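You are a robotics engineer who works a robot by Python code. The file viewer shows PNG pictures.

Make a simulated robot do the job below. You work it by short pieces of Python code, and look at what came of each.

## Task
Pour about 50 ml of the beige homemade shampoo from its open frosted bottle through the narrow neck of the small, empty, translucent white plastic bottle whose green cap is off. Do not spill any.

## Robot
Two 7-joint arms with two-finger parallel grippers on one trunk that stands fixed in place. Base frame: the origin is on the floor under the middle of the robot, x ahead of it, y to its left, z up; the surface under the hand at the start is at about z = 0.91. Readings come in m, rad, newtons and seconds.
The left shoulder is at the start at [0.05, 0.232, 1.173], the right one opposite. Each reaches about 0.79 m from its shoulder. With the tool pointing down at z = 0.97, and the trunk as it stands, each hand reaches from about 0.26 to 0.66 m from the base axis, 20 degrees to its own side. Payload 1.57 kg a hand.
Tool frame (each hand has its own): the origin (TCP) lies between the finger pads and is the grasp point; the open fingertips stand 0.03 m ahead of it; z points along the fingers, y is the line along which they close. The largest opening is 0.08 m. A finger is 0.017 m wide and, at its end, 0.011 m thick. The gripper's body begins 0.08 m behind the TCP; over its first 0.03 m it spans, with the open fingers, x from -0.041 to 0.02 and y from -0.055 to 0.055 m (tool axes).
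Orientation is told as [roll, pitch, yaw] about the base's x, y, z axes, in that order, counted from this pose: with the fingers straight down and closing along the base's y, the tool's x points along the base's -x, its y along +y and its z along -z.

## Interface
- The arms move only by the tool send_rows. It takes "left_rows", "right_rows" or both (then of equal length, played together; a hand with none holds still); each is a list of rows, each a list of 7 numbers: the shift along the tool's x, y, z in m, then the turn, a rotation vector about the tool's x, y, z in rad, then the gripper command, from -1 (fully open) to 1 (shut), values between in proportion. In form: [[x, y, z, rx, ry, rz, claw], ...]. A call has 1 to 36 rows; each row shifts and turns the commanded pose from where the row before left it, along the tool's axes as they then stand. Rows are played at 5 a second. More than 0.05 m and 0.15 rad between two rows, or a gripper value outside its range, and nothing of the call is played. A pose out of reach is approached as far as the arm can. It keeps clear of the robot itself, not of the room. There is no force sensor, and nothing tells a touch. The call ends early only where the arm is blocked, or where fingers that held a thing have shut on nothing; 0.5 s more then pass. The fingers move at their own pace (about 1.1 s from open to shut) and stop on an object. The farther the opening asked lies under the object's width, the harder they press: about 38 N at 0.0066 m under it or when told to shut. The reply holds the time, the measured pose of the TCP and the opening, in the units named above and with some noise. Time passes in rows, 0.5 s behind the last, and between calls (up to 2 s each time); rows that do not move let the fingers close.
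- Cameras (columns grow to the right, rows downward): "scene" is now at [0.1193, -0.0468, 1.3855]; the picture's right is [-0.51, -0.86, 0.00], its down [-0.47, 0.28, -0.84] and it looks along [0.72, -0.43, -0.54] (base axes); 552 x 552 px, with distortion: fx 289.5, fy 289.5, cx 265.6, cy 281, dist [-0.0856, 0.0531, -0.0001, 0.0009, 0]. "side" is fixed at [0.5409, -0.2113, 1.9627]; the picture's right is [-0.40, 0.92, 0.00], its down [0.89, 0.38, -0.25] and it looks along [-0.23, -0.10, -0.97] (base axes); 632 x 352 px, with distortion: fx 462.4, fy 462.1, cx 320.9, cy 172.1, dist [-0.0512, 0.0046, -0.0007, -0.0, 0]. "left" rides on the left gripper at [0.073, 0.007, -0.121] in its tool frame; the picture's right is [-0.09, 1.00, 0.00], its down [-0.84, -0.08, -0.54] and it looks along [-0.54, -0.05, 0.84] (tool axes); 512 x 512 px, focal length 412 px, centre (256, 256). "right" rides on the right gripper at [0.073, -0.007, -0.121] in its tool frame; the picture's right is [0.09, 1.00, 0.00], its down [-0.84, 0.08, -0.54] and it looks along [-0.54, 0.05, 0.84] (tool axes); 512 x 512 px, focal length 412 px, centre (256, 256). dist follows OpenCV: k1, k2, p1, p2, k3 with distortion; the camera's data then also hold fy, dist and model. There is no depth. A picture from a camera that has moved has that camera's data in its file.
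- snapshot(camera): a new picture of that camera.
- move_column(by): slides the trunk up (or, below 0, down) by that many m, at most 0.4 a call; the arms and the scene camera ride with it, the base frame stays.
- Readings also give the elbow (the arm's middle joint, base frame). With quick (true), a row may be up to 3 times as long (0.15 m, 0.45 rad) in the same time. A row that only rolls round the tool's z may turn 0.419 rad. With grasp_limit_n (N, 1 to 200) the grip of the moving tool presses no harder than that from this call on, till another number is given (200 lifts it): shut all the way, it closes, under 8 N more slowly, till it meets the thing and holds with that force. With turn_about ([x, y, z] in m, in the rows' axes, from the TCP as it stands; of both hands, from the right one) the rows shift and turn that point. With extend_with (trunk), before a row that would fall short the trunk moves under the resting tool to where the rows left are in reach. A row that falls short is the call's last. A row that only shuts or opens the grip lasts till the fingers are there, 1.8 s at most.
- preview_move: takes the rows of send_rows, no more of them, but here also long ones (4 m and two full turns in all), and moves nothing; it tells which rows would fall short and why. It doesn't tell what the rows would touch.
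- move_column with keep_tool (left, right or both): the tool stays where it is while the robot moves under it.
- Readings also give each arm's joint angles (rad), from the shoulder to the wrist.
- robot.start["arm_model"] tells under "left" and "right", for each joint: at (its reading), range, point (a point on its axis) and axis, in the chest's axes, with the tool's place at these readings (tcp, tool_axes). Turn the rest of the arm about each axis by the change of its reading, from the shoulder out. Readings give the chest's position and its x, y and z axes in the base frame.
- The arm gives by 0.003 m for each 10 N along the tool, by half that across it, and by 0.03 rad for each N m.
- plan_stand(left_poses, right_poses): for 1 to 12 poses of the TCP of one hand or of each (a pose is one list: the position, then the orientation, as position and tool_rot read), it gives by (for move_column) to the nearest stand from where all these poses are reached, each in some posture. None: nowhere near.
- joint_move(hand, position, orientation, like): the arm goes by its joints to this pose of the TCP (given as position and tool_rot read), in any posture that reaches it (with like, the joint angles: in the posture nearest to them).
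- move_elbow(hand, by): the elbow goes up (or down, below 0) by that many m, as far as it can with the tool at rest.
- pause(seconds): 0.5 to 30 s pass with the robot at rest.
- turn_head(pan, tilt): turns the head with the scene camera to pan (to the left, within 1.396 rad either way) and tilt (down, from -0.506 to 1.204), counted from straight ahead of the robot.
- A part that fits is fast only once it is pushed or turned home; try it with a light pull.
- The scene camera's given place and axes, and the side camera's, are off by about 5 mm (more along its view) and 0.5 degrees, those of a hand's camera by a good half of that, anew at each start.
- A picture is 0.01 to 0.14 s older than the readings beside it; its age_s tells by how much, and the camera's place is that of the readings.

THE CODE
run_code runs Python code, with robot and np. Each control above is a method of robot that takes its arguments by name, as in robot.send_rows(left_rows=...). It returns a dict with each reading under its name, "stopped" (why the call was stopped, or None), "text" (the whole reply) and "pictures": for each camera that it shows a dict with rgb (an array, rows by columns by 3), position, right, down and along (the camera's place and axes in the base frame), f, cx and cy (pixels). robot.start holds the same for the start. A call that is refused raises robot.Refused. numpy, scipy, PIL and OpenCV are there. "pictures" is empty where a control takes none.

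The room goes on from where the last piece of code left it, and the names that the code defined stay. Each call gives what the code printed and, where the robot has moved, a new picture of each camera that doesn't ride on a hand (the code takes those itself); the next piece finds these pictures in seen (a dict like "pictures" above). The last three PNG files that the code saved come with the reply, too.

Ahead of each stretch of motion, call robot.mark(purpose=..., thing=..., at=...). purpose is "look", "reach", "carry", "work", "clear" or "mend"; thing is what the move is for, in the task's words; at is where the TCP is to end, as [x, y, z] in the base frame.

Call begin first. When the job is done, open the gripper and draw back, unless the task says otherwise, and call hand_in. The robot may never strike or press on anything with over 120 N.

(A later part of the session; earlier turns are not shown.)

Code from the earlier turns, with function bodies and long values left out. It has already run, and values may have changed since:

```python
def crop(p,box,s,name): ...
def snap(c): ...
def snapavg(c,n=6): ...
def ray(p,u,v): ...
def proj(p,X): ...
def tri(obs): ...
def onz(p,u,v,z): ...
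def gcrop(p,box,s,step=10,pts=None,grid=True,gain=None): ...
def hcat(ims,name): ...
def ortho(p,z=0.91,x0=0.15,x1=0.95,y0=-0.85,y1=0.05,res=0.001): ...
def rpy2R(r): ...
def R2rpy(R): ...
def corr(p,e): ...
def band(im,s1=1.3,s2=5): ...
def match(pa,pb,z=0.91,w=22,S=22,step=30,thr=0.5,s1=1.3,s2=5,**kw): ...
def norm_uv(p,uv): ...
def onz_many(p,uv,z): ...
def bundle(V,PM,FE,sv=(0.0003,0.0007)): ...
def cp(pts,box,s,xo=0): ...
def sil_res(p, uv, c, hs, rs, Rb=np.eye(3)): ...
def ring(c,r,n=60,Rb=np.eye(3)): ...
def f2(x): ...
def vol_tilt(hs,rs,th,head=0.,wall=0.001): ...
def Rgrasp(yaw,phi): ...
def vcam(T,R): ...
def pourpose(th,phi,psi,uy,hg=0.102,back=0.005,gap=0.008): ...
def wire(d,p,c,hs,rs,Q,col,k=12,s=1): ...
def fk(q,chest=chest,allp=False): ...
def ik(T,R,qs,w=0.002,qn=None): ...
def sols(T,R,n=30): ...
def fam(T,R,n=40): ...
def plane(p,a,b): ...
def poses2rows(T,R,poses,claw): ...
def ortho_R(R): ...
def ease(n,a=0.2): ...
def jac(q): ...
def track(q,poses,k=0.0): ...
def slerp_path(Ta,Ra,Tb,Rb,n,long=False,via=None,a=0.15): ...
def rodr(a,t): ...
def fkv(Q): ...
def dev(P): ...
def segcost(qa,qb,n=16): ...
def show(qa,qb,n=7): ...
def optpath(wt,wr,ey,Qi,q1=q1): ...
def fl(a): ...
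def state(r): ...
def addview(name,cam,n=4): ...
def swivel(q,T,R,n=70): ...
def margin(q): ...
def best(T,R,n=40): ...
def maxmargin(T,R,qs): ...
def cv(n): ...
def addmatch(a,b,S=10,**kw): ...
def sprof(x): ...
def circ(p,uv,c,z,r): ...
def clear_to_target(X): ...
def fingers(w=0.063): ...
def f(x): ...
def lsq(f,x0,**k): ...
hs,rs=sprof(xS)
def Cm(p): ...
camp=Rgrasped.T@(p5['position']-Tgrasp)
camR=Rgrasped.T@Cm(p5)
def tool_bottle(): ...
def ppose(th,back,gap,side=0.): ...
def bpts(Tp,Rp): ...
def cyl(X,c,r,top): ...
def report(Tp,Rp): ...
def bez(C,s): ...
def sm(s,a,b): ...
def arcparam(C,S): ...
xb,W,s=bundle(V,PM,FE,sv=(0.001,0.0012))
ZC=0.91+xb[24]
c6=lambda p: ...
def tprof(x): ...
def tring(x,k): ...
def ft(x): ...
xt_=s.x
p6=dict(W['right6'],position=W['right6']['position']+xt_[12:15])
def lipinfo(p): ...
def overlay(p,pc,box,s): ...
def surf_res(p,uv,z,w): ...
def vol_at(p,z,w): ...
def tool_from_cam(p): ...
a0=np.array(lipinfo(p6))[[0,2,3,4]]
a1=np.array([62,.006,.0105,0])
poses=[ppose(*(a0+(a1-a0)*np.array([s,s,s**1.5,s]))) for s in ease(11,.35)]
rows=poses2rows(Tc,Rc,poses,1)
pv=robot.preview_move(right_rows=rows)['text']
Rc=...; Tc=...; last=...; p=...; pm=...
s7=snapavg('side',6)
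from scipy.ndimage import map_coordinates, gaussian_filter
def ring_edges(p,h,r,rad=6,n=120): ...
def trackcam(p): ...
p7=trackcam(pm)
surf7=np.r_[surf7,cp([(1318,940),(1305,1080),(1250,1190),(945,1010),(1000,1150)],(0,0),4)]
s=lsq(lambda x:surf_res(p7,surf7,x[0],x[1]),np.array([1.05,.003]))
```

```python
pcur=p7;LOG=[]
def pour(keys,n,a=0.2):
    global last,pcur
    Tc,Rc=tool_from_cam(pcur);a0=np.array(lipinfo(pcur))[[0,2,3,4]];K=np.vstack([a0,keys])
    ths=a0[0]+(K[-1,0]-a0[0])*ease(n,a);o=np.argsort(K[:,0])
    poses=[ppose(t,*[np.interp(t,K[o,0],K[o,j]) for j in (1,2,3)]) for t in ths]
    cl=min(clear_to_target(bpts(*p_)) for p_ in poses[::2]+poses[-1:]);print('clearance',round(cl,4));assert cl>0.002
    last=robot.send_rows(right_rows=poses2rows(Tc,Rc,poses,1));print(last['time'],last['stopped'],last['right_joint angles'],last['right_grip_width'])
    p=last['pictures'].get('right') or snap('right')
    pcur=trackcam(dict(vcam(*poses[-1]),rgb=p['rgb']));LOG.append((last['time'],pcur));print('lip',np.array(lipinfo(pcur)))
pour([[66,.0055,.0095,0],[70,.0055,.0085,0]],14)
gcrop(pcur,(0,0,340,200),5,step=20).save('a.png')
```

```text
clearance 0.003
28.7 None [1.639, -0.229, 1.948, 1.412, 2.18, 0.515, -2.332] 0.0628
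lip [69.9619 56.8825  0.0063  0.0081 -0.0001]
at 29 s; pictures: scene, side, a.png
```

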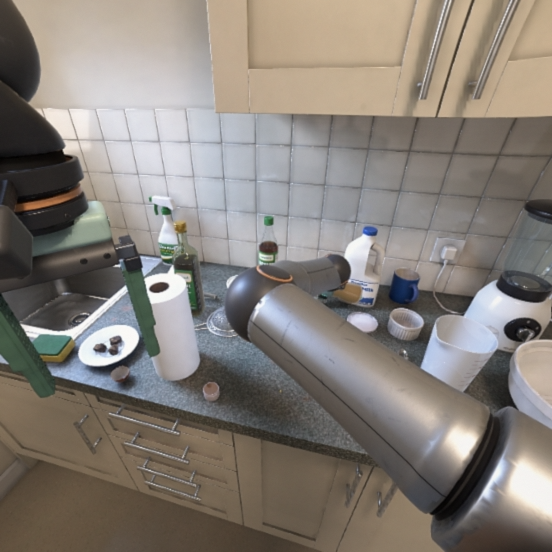

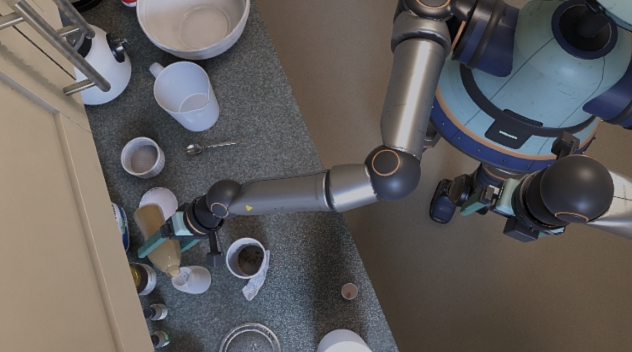

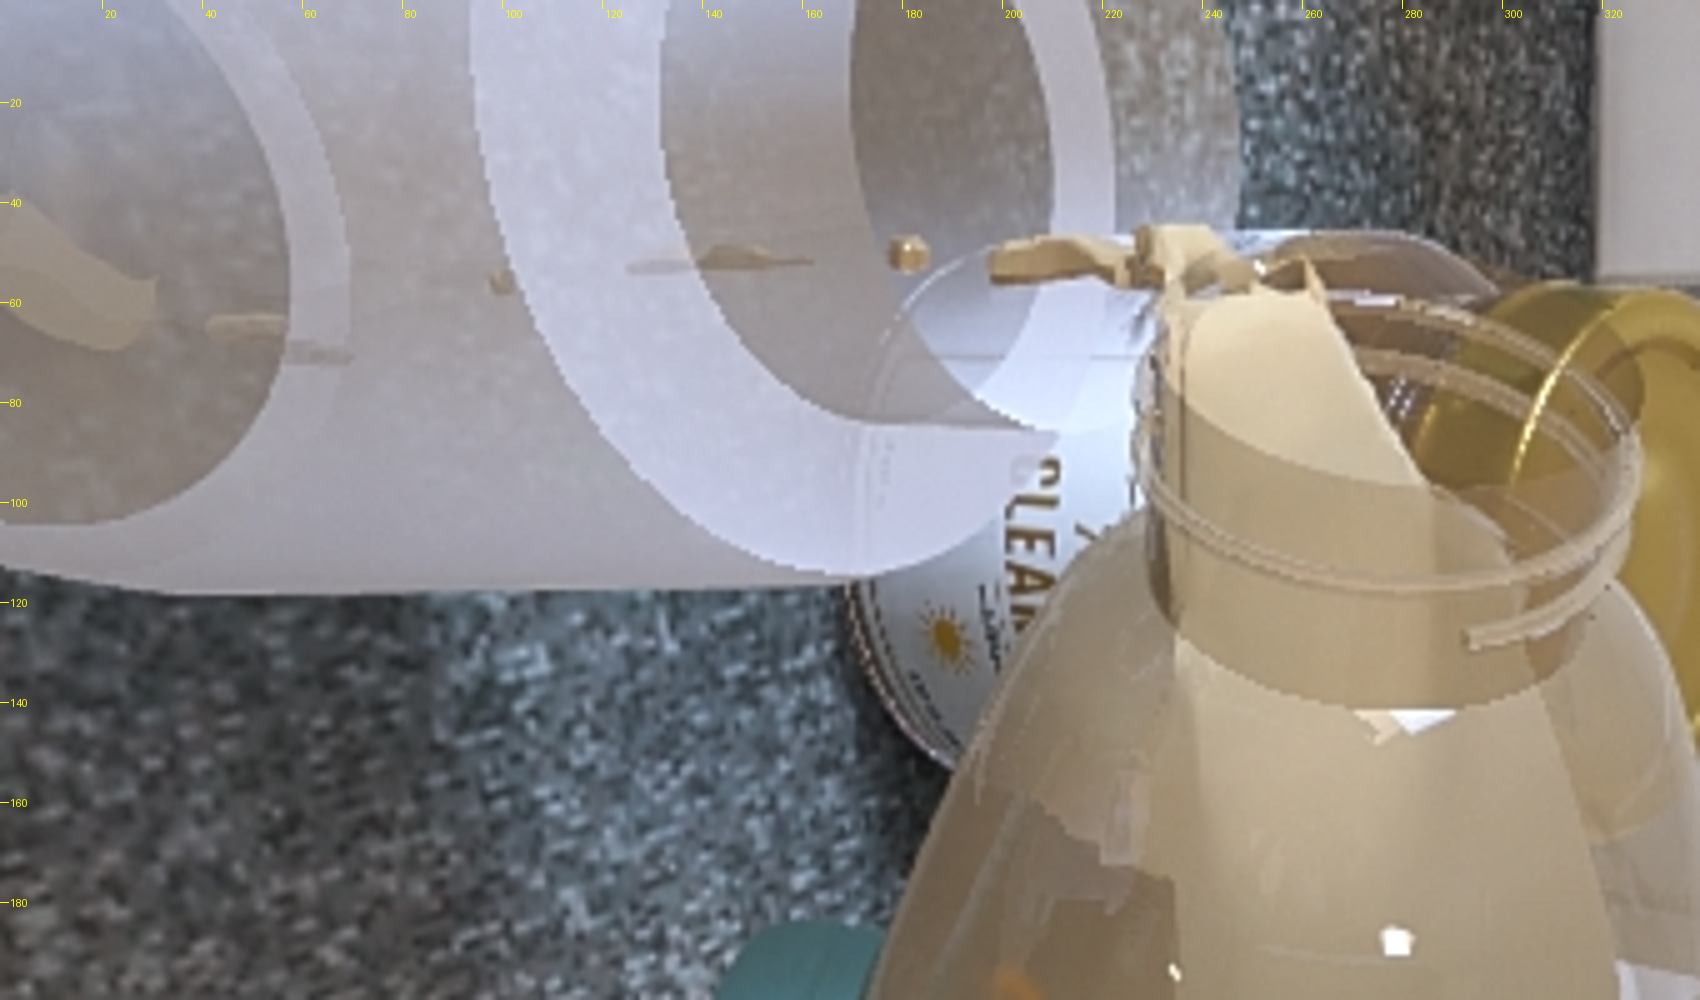

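```python
p=snap('right');gcrop(p,(0,0,340,200),5,step=20).save('b.png')
pour([[74,.0045,.008,0]],14)
gcrop(pcur,(0,0,340,200),5,step=20).save('a.png');gcrop(pcur,(150,30,370,420),3,step=20,gain=True).save('c.png')
```

```text
clearance 0.0038
34.8 None [1.637, -0.253, 1.95, 1.408, 2.128, 0.45, -2.323] 0.0628
lip [73.9375 57.0086  0.0038  0.007   0.0004]
at 35 s; pictures: scene, side, b.png, a.png, c.png
```

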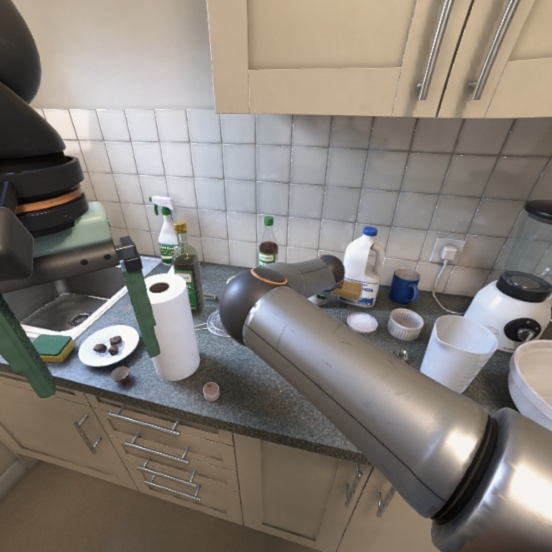

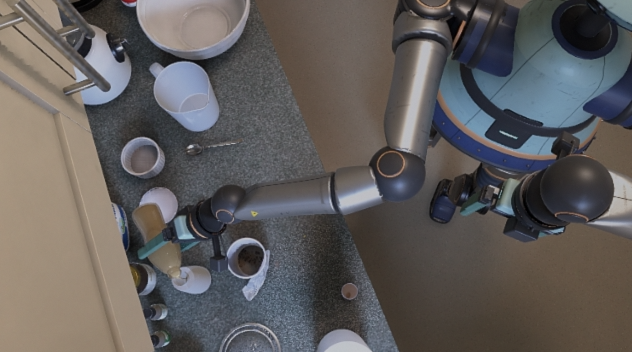

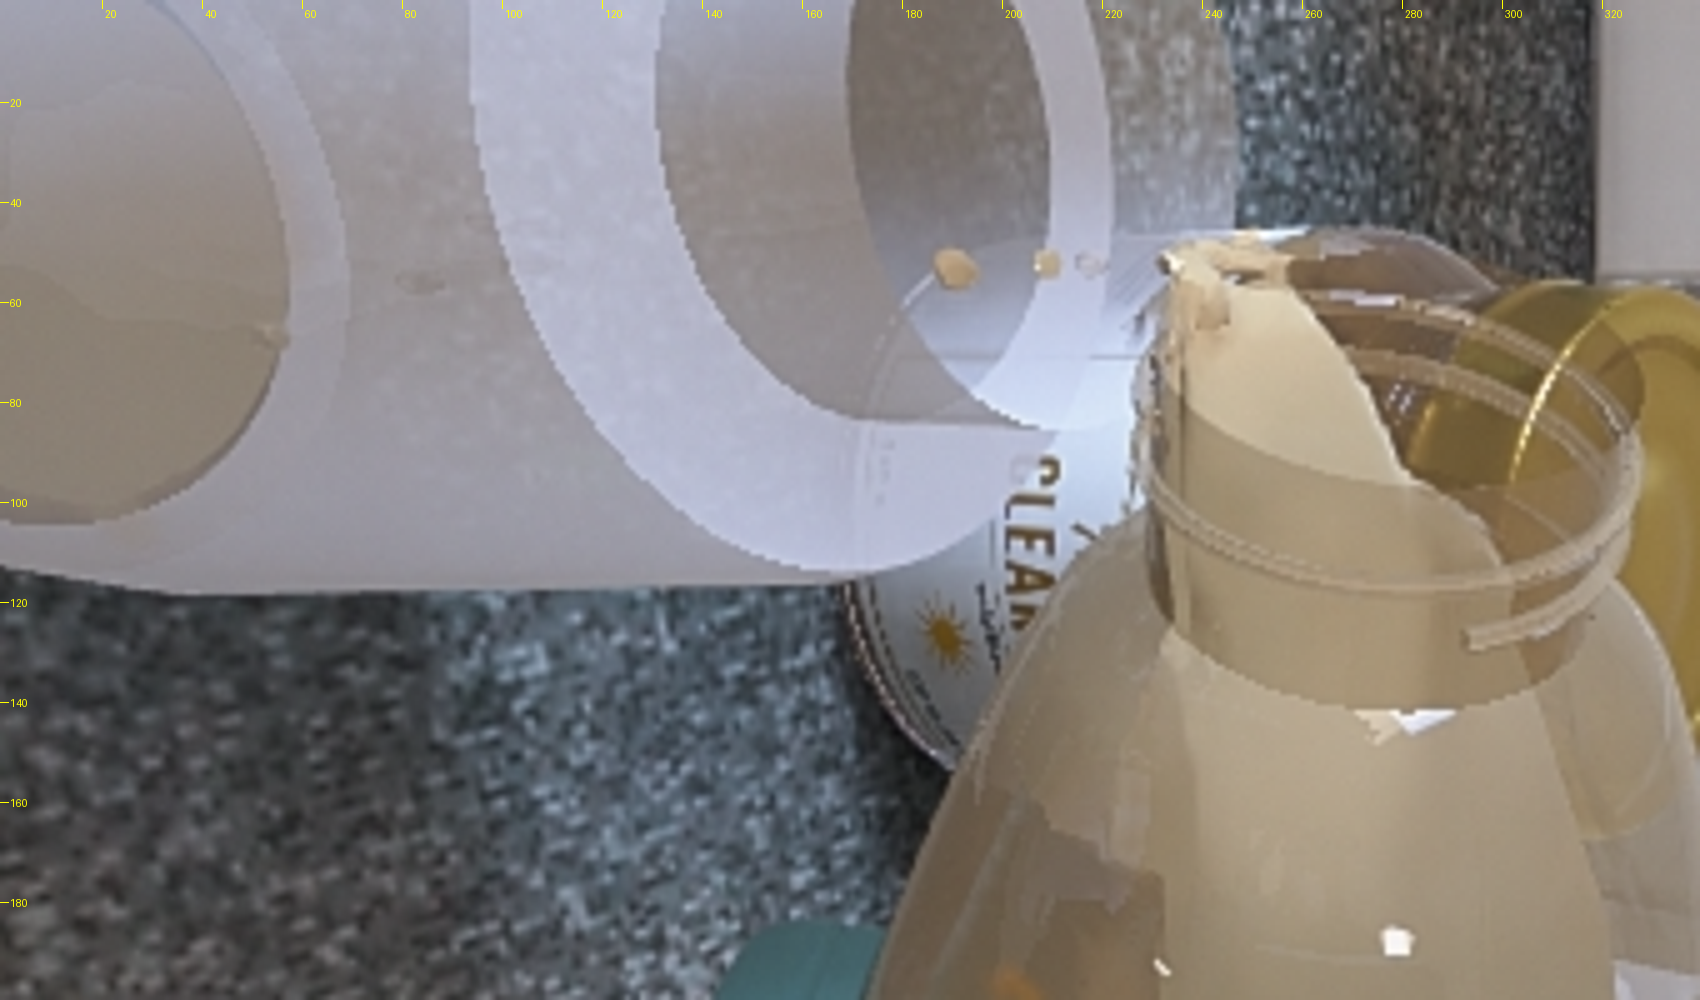

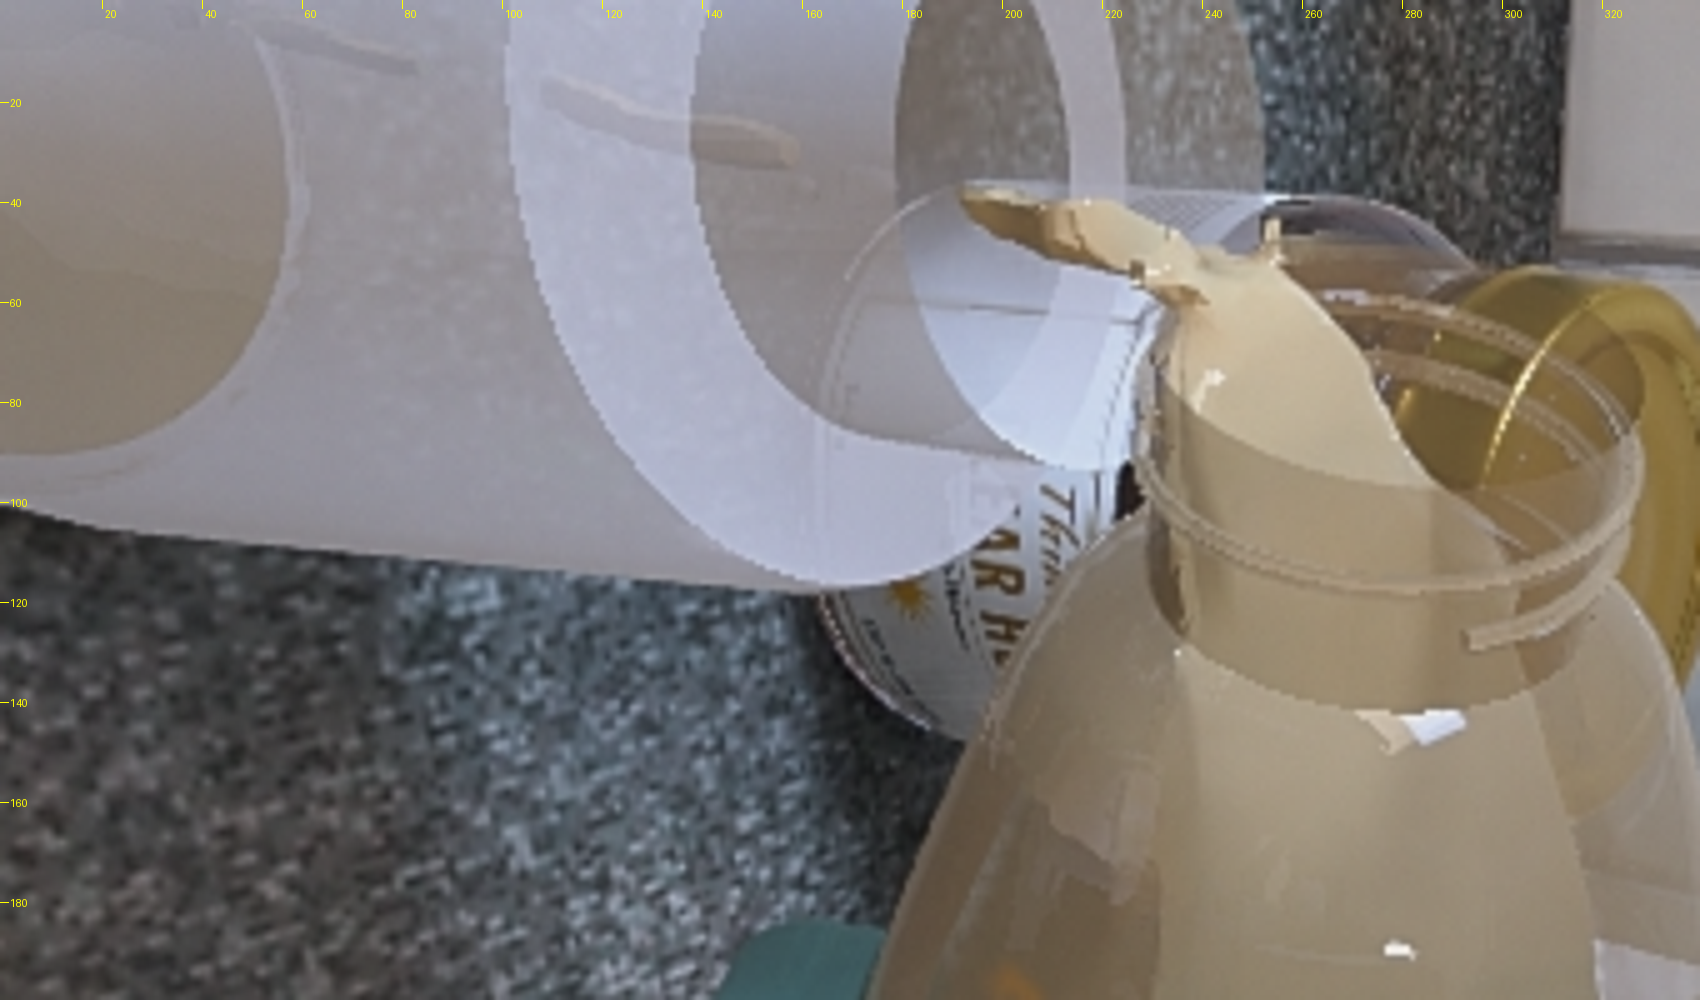

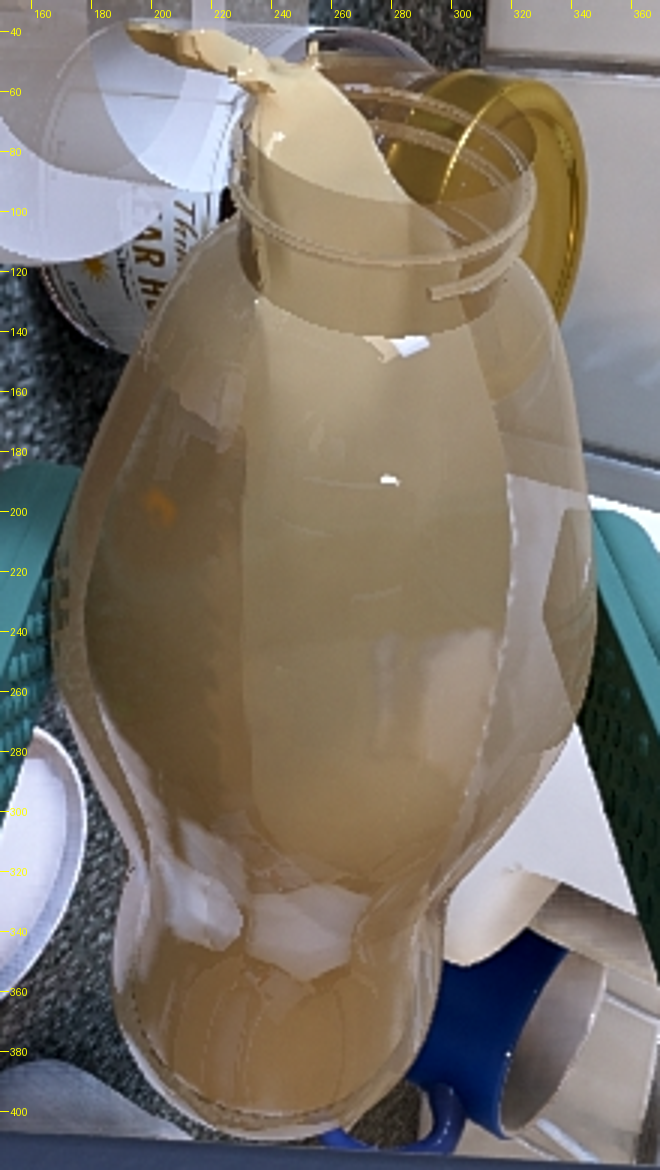

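```python
def tvol(h,w=0.0015,fl_=0.002):
    h_,r_=tprof(xt_);hh=np.linspace(fl_,h,100);return np.trapezoid(np.pi*(np.interp(hh,h_,r_)-w)**2,hh)*1e6
def tlevel(p,uv):
    s=lsq(lambda x:circ(p,uv,xt_[:2],ZC+x[0],x[1]),np.array([.01,.027]));return s.x,round(float(np.std(s.fun)),5),round(tvol(s.x[0]),1)
def slevel(p,uv):
    s=lsq(lambda x:surf_res(p,uv,x[0],x[1]),np.array([1.055,.003]));return s.x,round(float(np.std(s.fun)),5),[np.round(vol_at(p,s.x[0],w),4).tolist() for w in (.001,.002)]
print(tlevel(pcur,cp([(258,35),(283,120),(289,200),(280,280),(245,360),(180,420),(100,448),(20,455)],(0,0),5)))
print(slevel(pcur,cp([(245,480),(243,600),(250,760),(265,840),(468,340),(495,430),(512,540),(505,630),(487,730),(455,820)],(150,30),3)))
p=snap('right');pn=dict(pcur,rgb=p['rgb'])
hcat([gcrop(p,(0,0,110,120),8,gain=True),gcrop(p,(150,30,370,420),3,step=20,gain=True)],'a.png')
```

```text
(array([0.0088, 0.0254]), 0.00021, np.float64(17.1))
(array([1.0556, 0.0038]), 0.00043, [[271.0955, 0.0045], [247.9189, 0.0035]])
at 37 s; pictures: a.png
```

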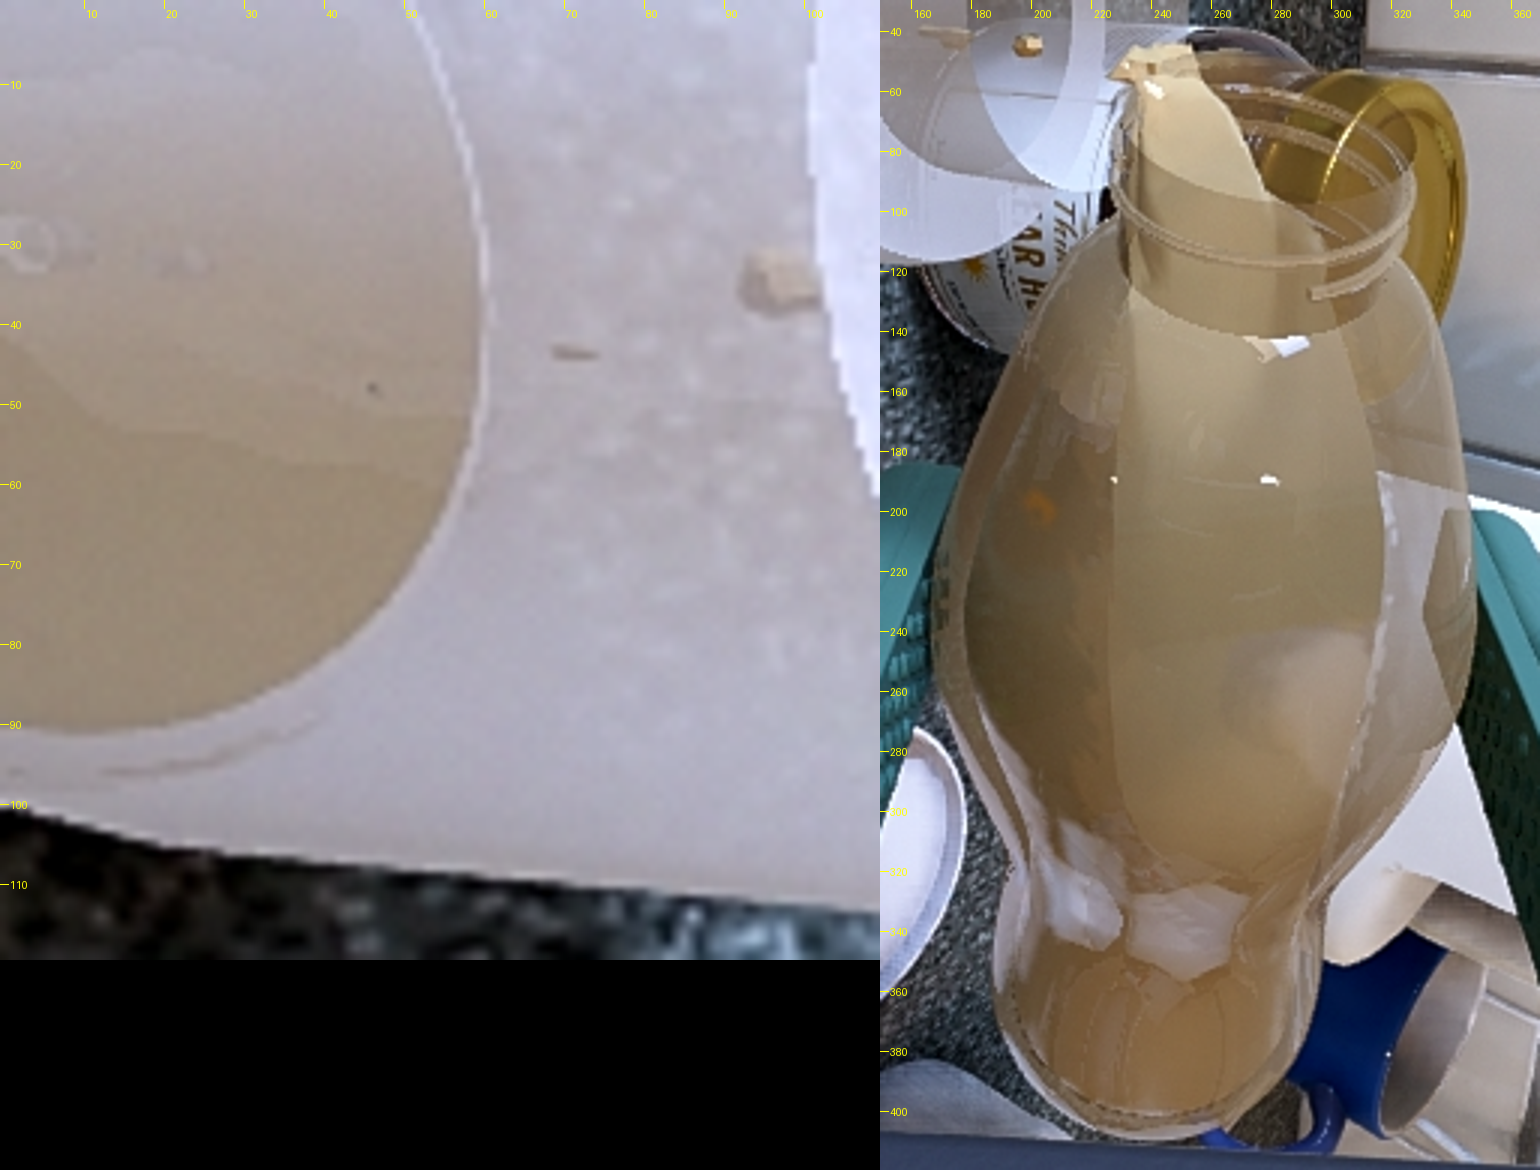

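```python
print('70deg',tlevel(LOG[0][1],cp([(190,20),(245,95),(280,190),(290,290),(270,375),(215,450),(140,500),(60,517),(10,510)],(0,0),5)))
print('74deg',tlevel(pcur,cp([(415,20),(455,130),(478,260),(478,380),(452,490),(395,590),(300,675),(180,722),(80,735),(10,730)],(0,0),8)))
print('arc',tlevel(pcur,cp([(110,772),(180,768),(240,752),(310,720)],(0,0),8)), circ(pcur,cp([(110,772),(180,768),(240,752),(310,720)],(0,0),8),xt_[:2],ZC+.0105,0))
print(slevel(pcur,cp([(1120,420),(1113,520),(1108,640),(1113,760),(1335,340),(1368,430),(1383,540),(1373,630),(1356,730),(1328,820)],(150,30),3,880)))
pour([[77.3,.0052,.0072,0]],18)
gcrop(pcur,(0,0,340,200),5,step=20).save('a.png')
```

```text
70deg (array([0.0031, 0.0247]), 0.00046, np.float64(2.6))
74deg (array([0.0103, 0.0256]), 0.00024, np.float64(21.1))
arc (array([0.0103, 0.0277]), 6e-05, np.float64(21.1)) [0.0276 0.0277 0.0276 0.0276]
(array([1.054 , 0.0043]), 0.00038, [[263.5075, 0.0028], [240.8352, 0.0019]])
clearance 0.0027
43.3 None [1.635, -0.267, 1.937, 1.407, 2.058, 0.415, -2.292] 0.0628
lip [77.4069 57.0018  0.0056  0.0076  0.0008]
at 44 s; pictures: scene, side, a.png
```

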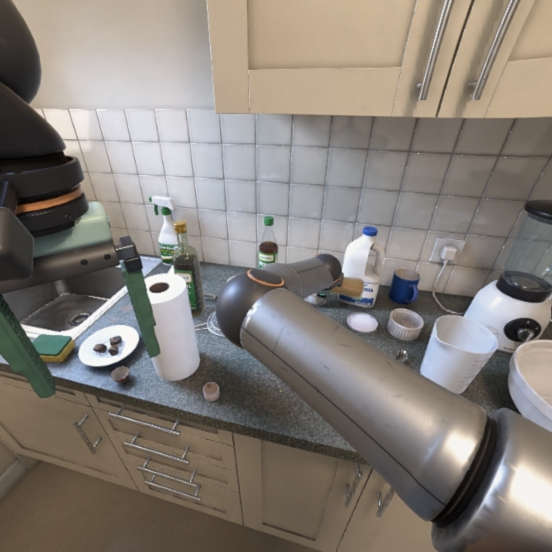

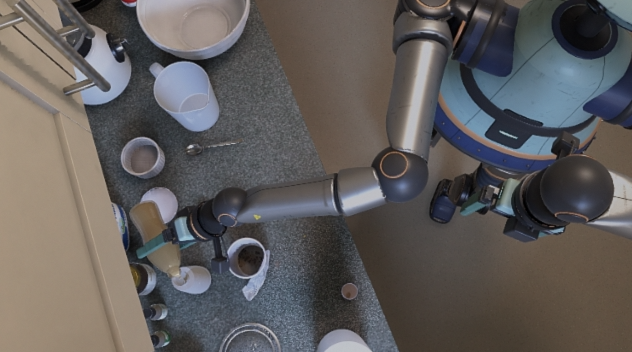

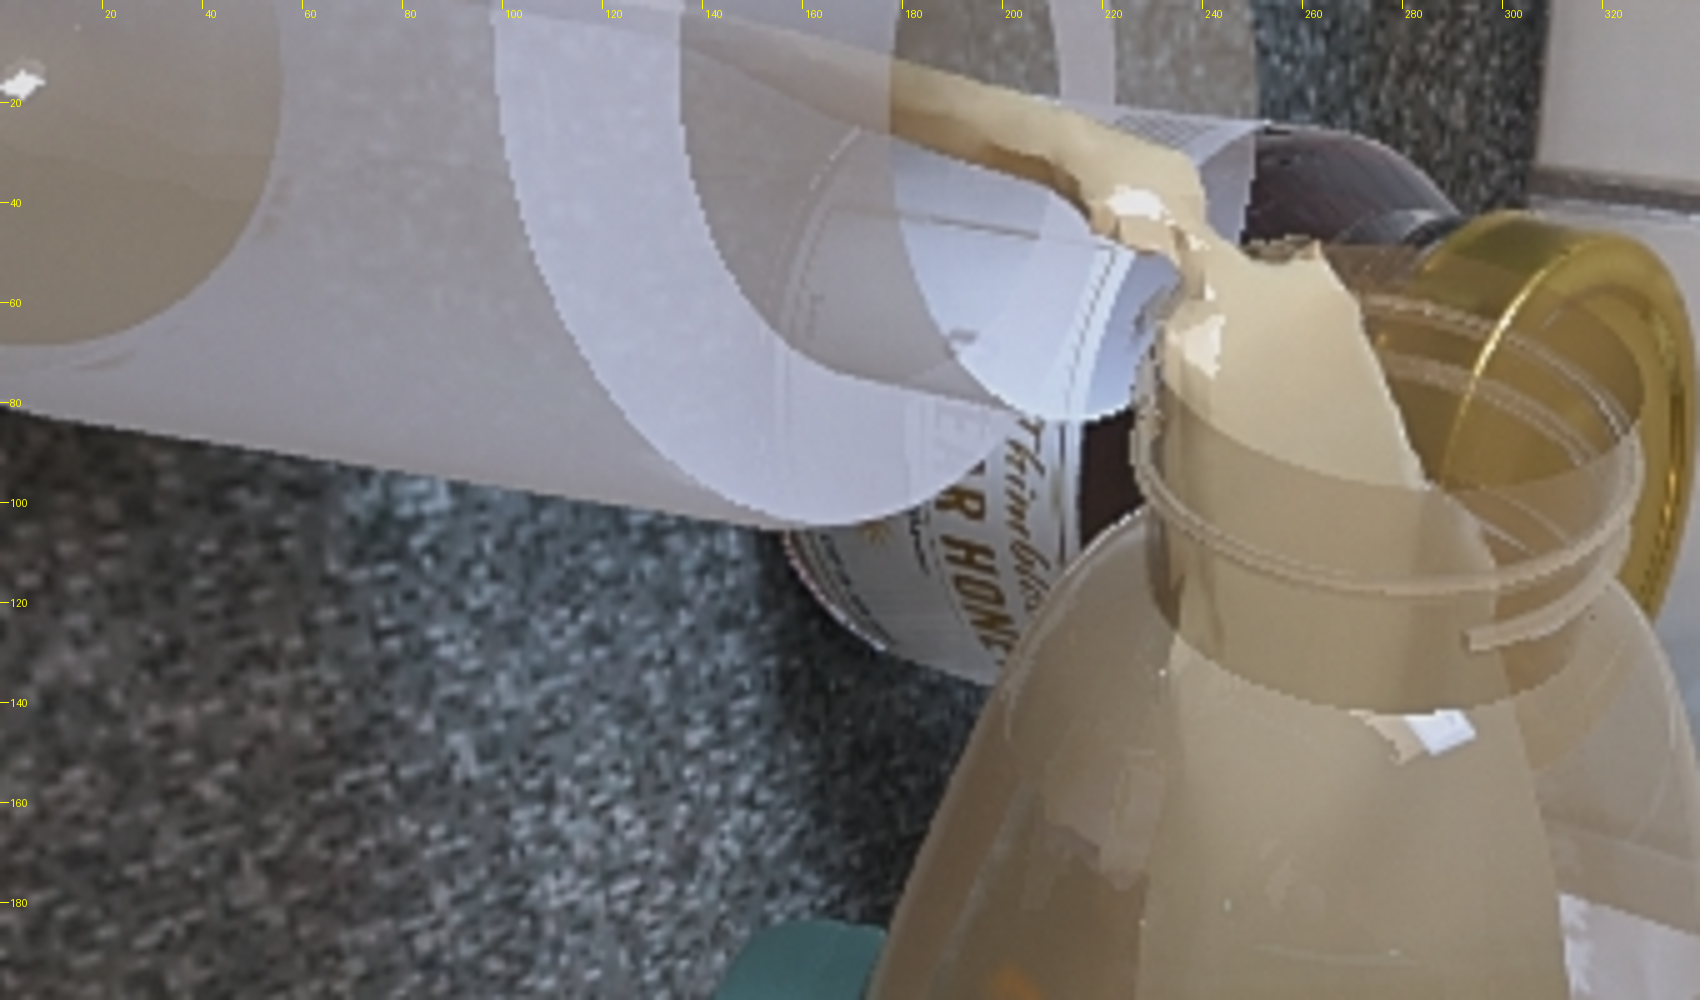

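```python
p=snap('right');pn=trackcam(dict(pcur,rgb=p['rgb']));print(np.array(lipinfo(pn)))
hcat([gcrop(p,(0,0,110,120),8,gain=True),gcrop(p,(150,30,370,420),3,step=20,gain=True)],'a.png')
```

```text
[77.5227 57.0396  0.0055  0.0076  0.0008]
at 46 s; pictures: a.png
```

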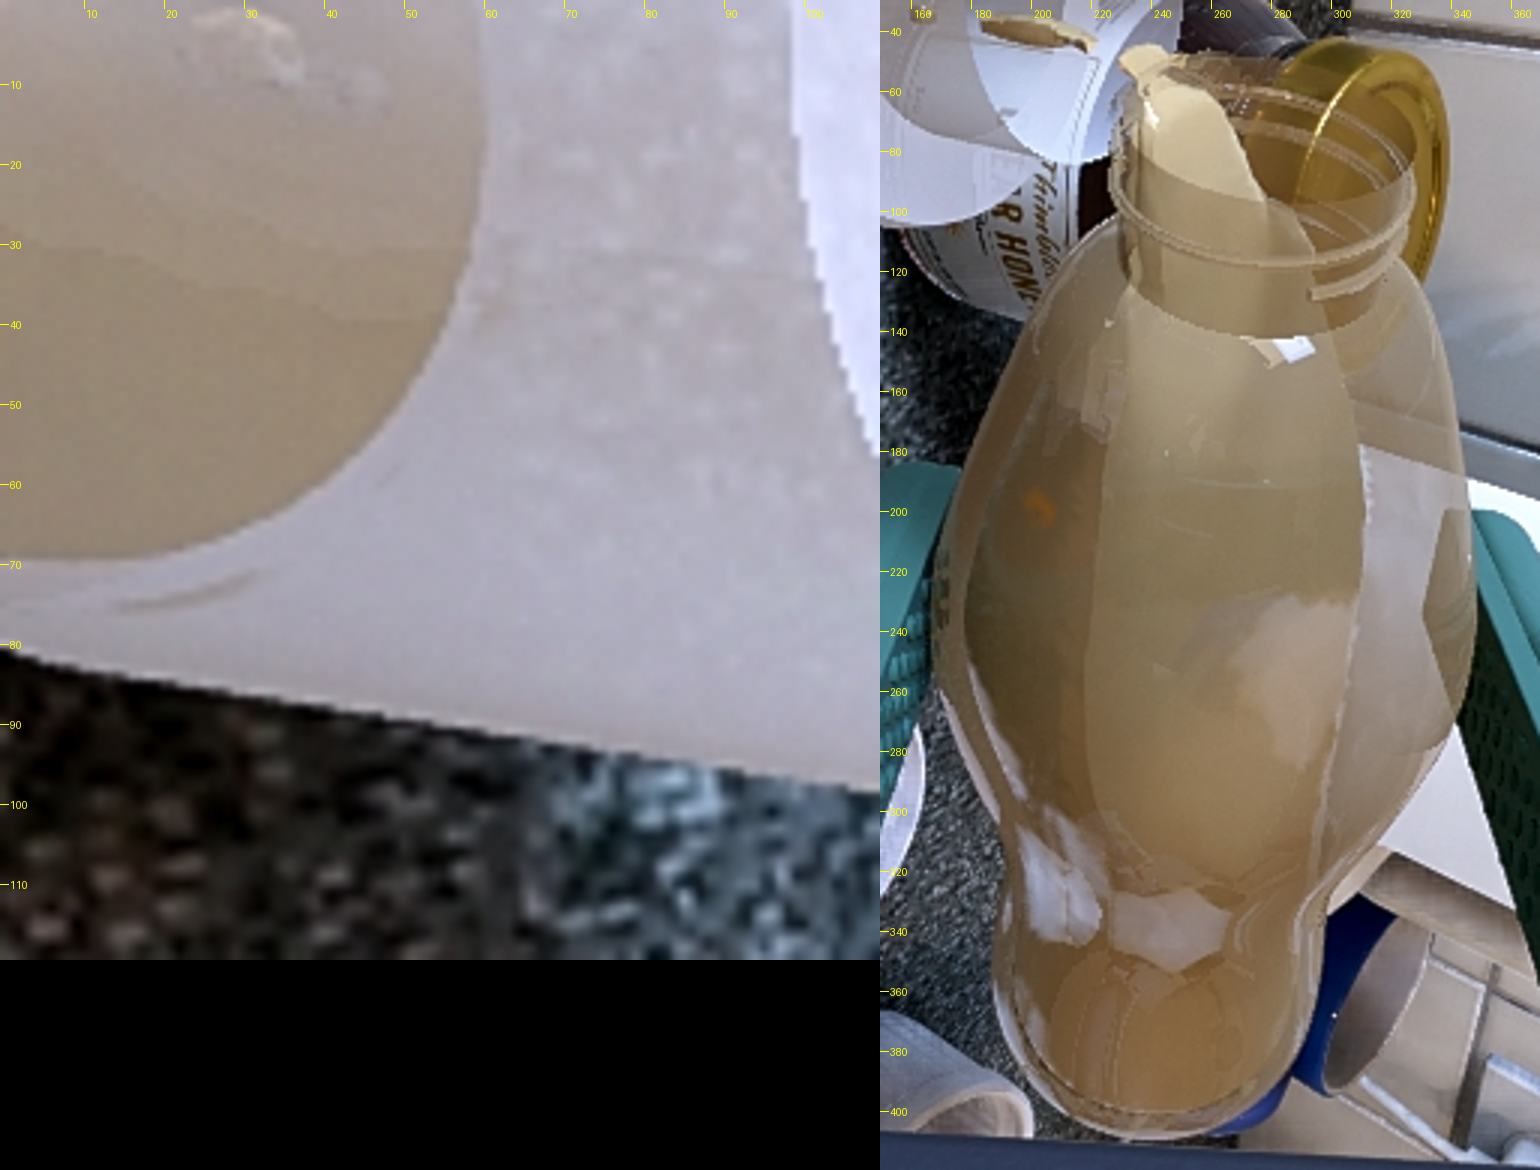

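```python
r_=tlevel(pn,cp([(482,30),(486,130),(476,240),(445,345),(385,435),(295,505),(190,548),(90,561),(10,558)],(0,0),8));print(r_)
h=r_[0][0];print([round(tvol(h,w,f_),1) for w,f_ in ((.001,.001),(.0025,.002),(.0043,.002))])
print(slevel(pn,cp([(1108,420),(1098,520),(1087,640),(1092,750),(1335,340),(1355,430),(1363,540),(1352,640),(1333,730),(1320,820)],(150,30),3,880)))
for t in (77.5,78,78.5,79): print(t,[round(vol_tilt(hs,rs,np.radians(t),hd,.001),1) for hd in (.002,.003)])
p=snap('right');gcrop(p,(0,0,280,120),6,gain=True).save('a.png')
```

```text
(array([0.0186, 0.0255]), 0.0001, np.float64(42.5))
[np.float64(46.2), np.float64(39.6), np.float64(34.6)]
(array([1.0554, 0.004 ]), 0.00043, [[245.229, 0.0036], [224.5528, 0.0027]])
77.5 [np.float64(234.8), np.float64(241.4)]
78 [np.float64(230.0), np.float64(236.8)]
78.5 [np.float64(225.0), np.float64(232.0)]
79 [np.float64(219.9), np.float64(227.0)]
at 48 s; pictures: a.png
```

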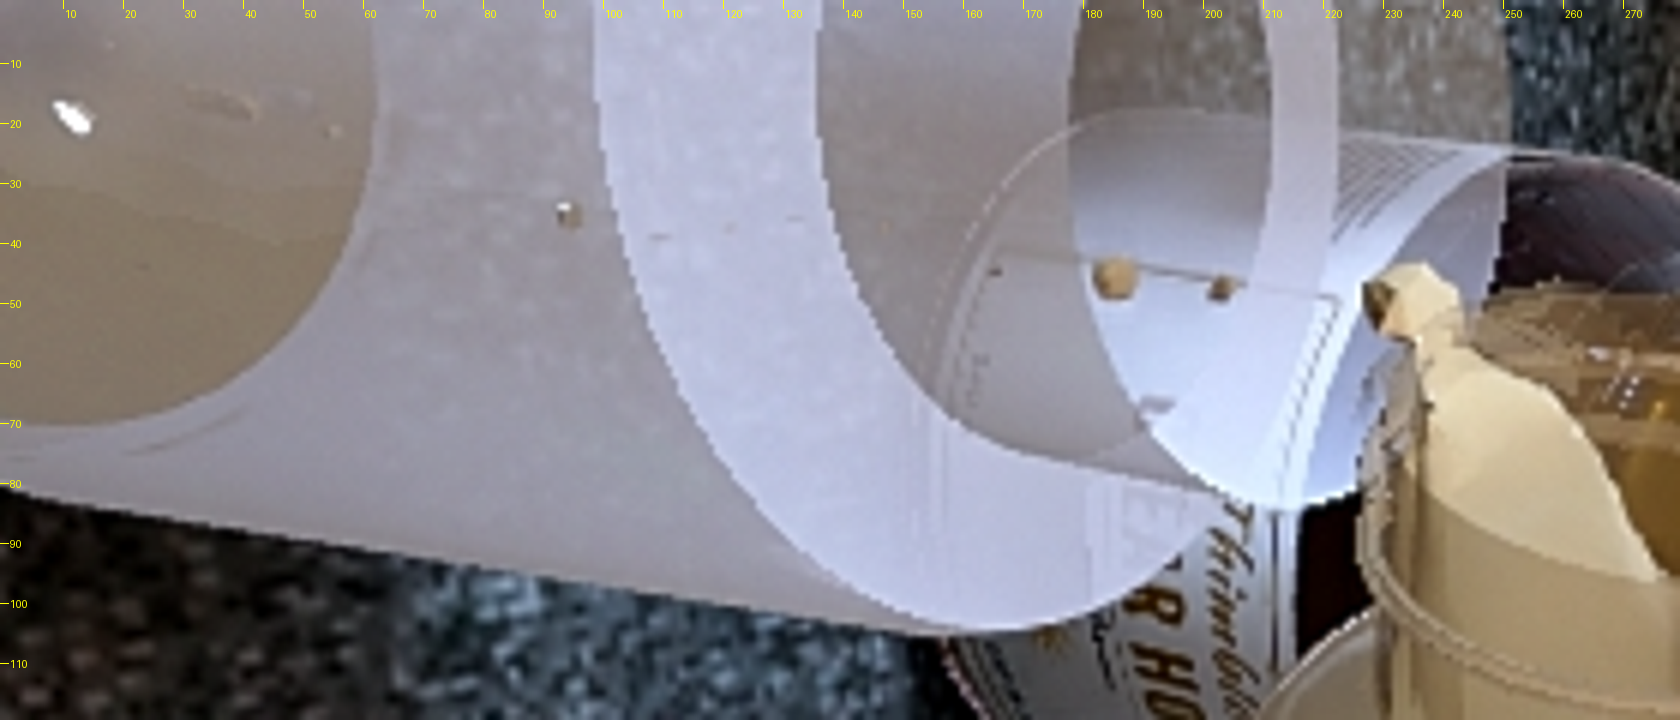

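```python
def autolevel(p,h0):
    h=h0
    for rad in (8,4):
        E=ring_edges(p,h,0.0255,rad,240)
        s=lsq(lambda x:np.r_[circ(p,E,xt_[:2],ZC+x[0],x[1])/.0003,(x[1]-.0255)/.001],np.array([h,.0255]),loss='cauchy');h=s.x[0]
    return s.x,len(E),[round(float(tvol(h,w,f_)),1) for w,f_ in ((.001,.001),(.0025,.002),(.0043,.002))]
pcur=trackcam(dict(pn,rgb=snap('right')['rgb']));a=autolevel(pcur,.02);print(a)
th=lipinfo(pcur)[0]+np.clip((0.0233-a[0][0])*1000*0.27,0,1.3);print(th)
pour([[th,.0055,.0075,0.0005]],6,.3)
print(autolevel(pcur,.021));gcrop(pcur,(0,0,280,120),6,gain=True).save('a.png')
```

```text
(array([0.0203, 0.0257]), 66, [50.5, 43.4, 37.9])
78.37906034693334
clearance 0.0049
51.9 None [1.634, -0.265, 1.939, 1.398, 2.035, 0.405, -2.278] 0.0628
lip [78.3006 57.0011  0.0057  0.0065 -0.0003]
(array([0.0212, 0.0257]), 62, [53.0, 45.7, 39.9])
at 52 s; pictures: scene, side, a.png
```

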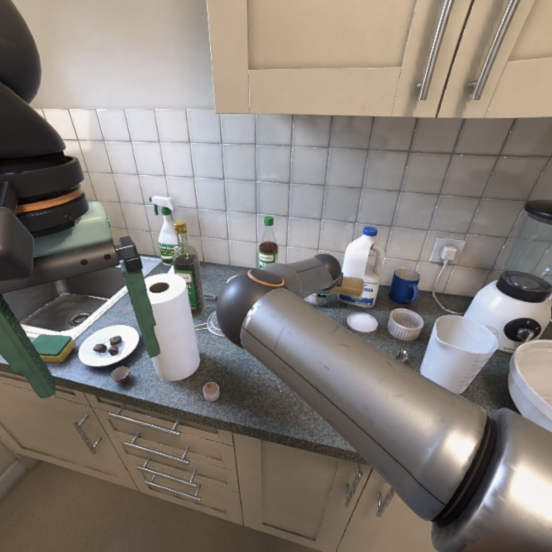

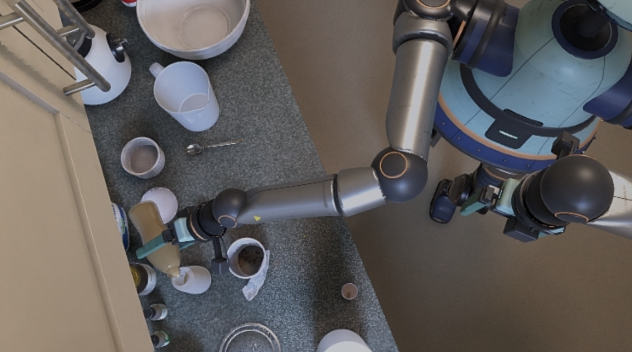

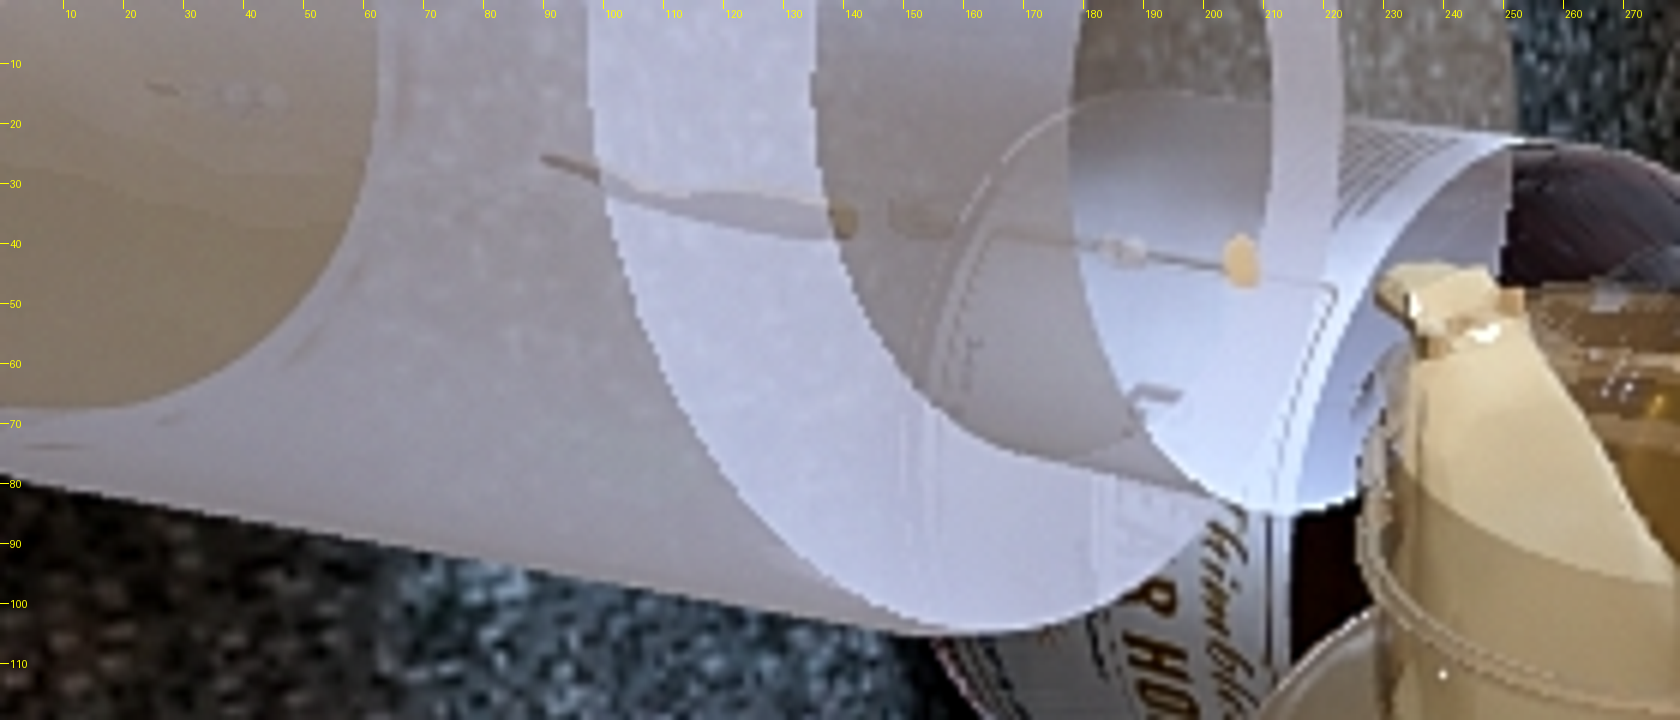

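```python
for i in range(4):
    pcur=trackcam(dict(pcur,rgb=snap('right')['rgb']));a=autolevel(pcur,.022);print(a)
    if a[0][0]>=0.0230: break
    last=robot.pause(seconds=1.0)
if a[0][0]>=0.0225:
    pour([[70,.0055,.009,0],[62,.006,.012,0]],11,.3)
    print(autolevel(pcur,.023))
gcrop(pcur,(0,0,340,200),5,step=20).save('a.png')
```

```text
Traceback (most recent call last):
  File "code49", line 6, in <lambda>
    s=lsq(lambda x:np.r_[circ(p,E,xt_[:2],ZC+x[0],x[1])/.0003,(x[1]-.0255)/.001],np.array([h,.0255]),loss='cauchy');h=s.x[0]
                         ~~~~^^^^^^^^^^^^^^^^^^^^^^^^^^
  File "code32", line 16, in circ
    def circ(p,uv,c,z,r): return np.linalg.norm(onz_many(p,uv,z)[:,:2]-c,axis=1)-r
                                                ~~~~~~~~^^^^^^^^
  File "code7", line 15, in onz_many
    d=norm_uv(p,uv)@np.array([p['right'],p['down'],p['along']]);o=p['position']
      ~~~~~~~^^^^^^
  File "code7", line 12, in norm_uv
    x=cv2.undistortPoints(np.array(uv,float).reshape(-1,1,2),K,np.array(p.get('dist',np.zeros(5)),float))[:,0]
      ~~~~~~~~~~~~~~~~~~~^^^^^^^^^^^^^^^^^^^^^^^^^^^^^^^^^^^^^^^^^^^^^^^^^^^^^^^^^^^^^^^^^^^^^^^^^^^^^^^^
cv2.error: OpenCV(4.12.0) /io/opencv/modules/calib3d/src/undistort.dispatch.cpp:347: error: (-215:Assertion failed) CV_IS_MAT(_src) && CV_IS_MAT(_dst) && (_src->rows == 1 || _src->cols == 1) && (_dst->rows == 1 || _dst->cols == 1) && _src->cols + _src->rows - 1 == _dst->rows + _dst->cols - 1 && (CV_MAT_TYPE(_src->type) == CV_32FC2 || CV_MAT_TYPE(_src->type) == CV_64FC2) && (CV_MAT_TYPE(_dst->type) == CV_32FC2 || CV_MAT_TYPE(_dst->type) == CV_64FC2) in function 'cvUndistortPointsInternal'
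at 54 s; pictures: none, as the robot has not moved
```

```python
prev=pcur
def autolevel2(p,h0):
    a=p['rgb'].astype(float);g=np.clip(128+6*(a[...,0]-a[...,2]),0,255)
    return autolevel(dict(p,rgb=np.dstack([g]*3)),h0)
try:
    print('prev',autolevel2(prev,.022))
    pcur=trackcam(dict(pcur,rgb=snap('right')['rgb']));a=autolevel2(pcur,.0225);print(a)
except Exception as e:
    print(e);a=[[0.023]]
im0=gcrop(pcur,(0,0,280,120),6,gain=True);im0.save('b.png')
if a[0][0]>=0.0225:
    pour([[70,.0055,.009,0],[62,.006,.012,0]],11,.3)
gcrop(pcur,(0,0,340,200),5,step=20).save('a.png')
```

```text
OpenCV(4.12.0) /io/opencv/modules/calib3d/src/undistort.dispatch.cpp:347: error: (-215:Assertion failed) CV_IS_MAT(_src) && CV_IS_MAT(_dst) && (_src->rows == 1 || _src->cols == 1) && (_dst->rows == 1 || _dst->cols == 1) && _src->cols + _src->rows - 1 == _dst->rows + _dst->cols - 1 && (CV_MAT_TYPE(_src->type) == CV_32FC2 || CV_MAT_TYPE(_src->type) == CV_64FC2) && (CV_MAT_TYPE(_dst->type) == CV_32FC2 || CV_MAT_TYPE(_dst->type) == CV_64FC2) in function 'cvUndistortPointsInternal'

clearance 0.0038
59.1 None [1.646, -0.188, 1.97, 1.422, 2.3, 0.606, -2.375] 0.0628
lip [62.0329 57.0082  0.0068  0.013  -0.0009]
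at 59 s; pictures: scene, side, b.png, a.png
```

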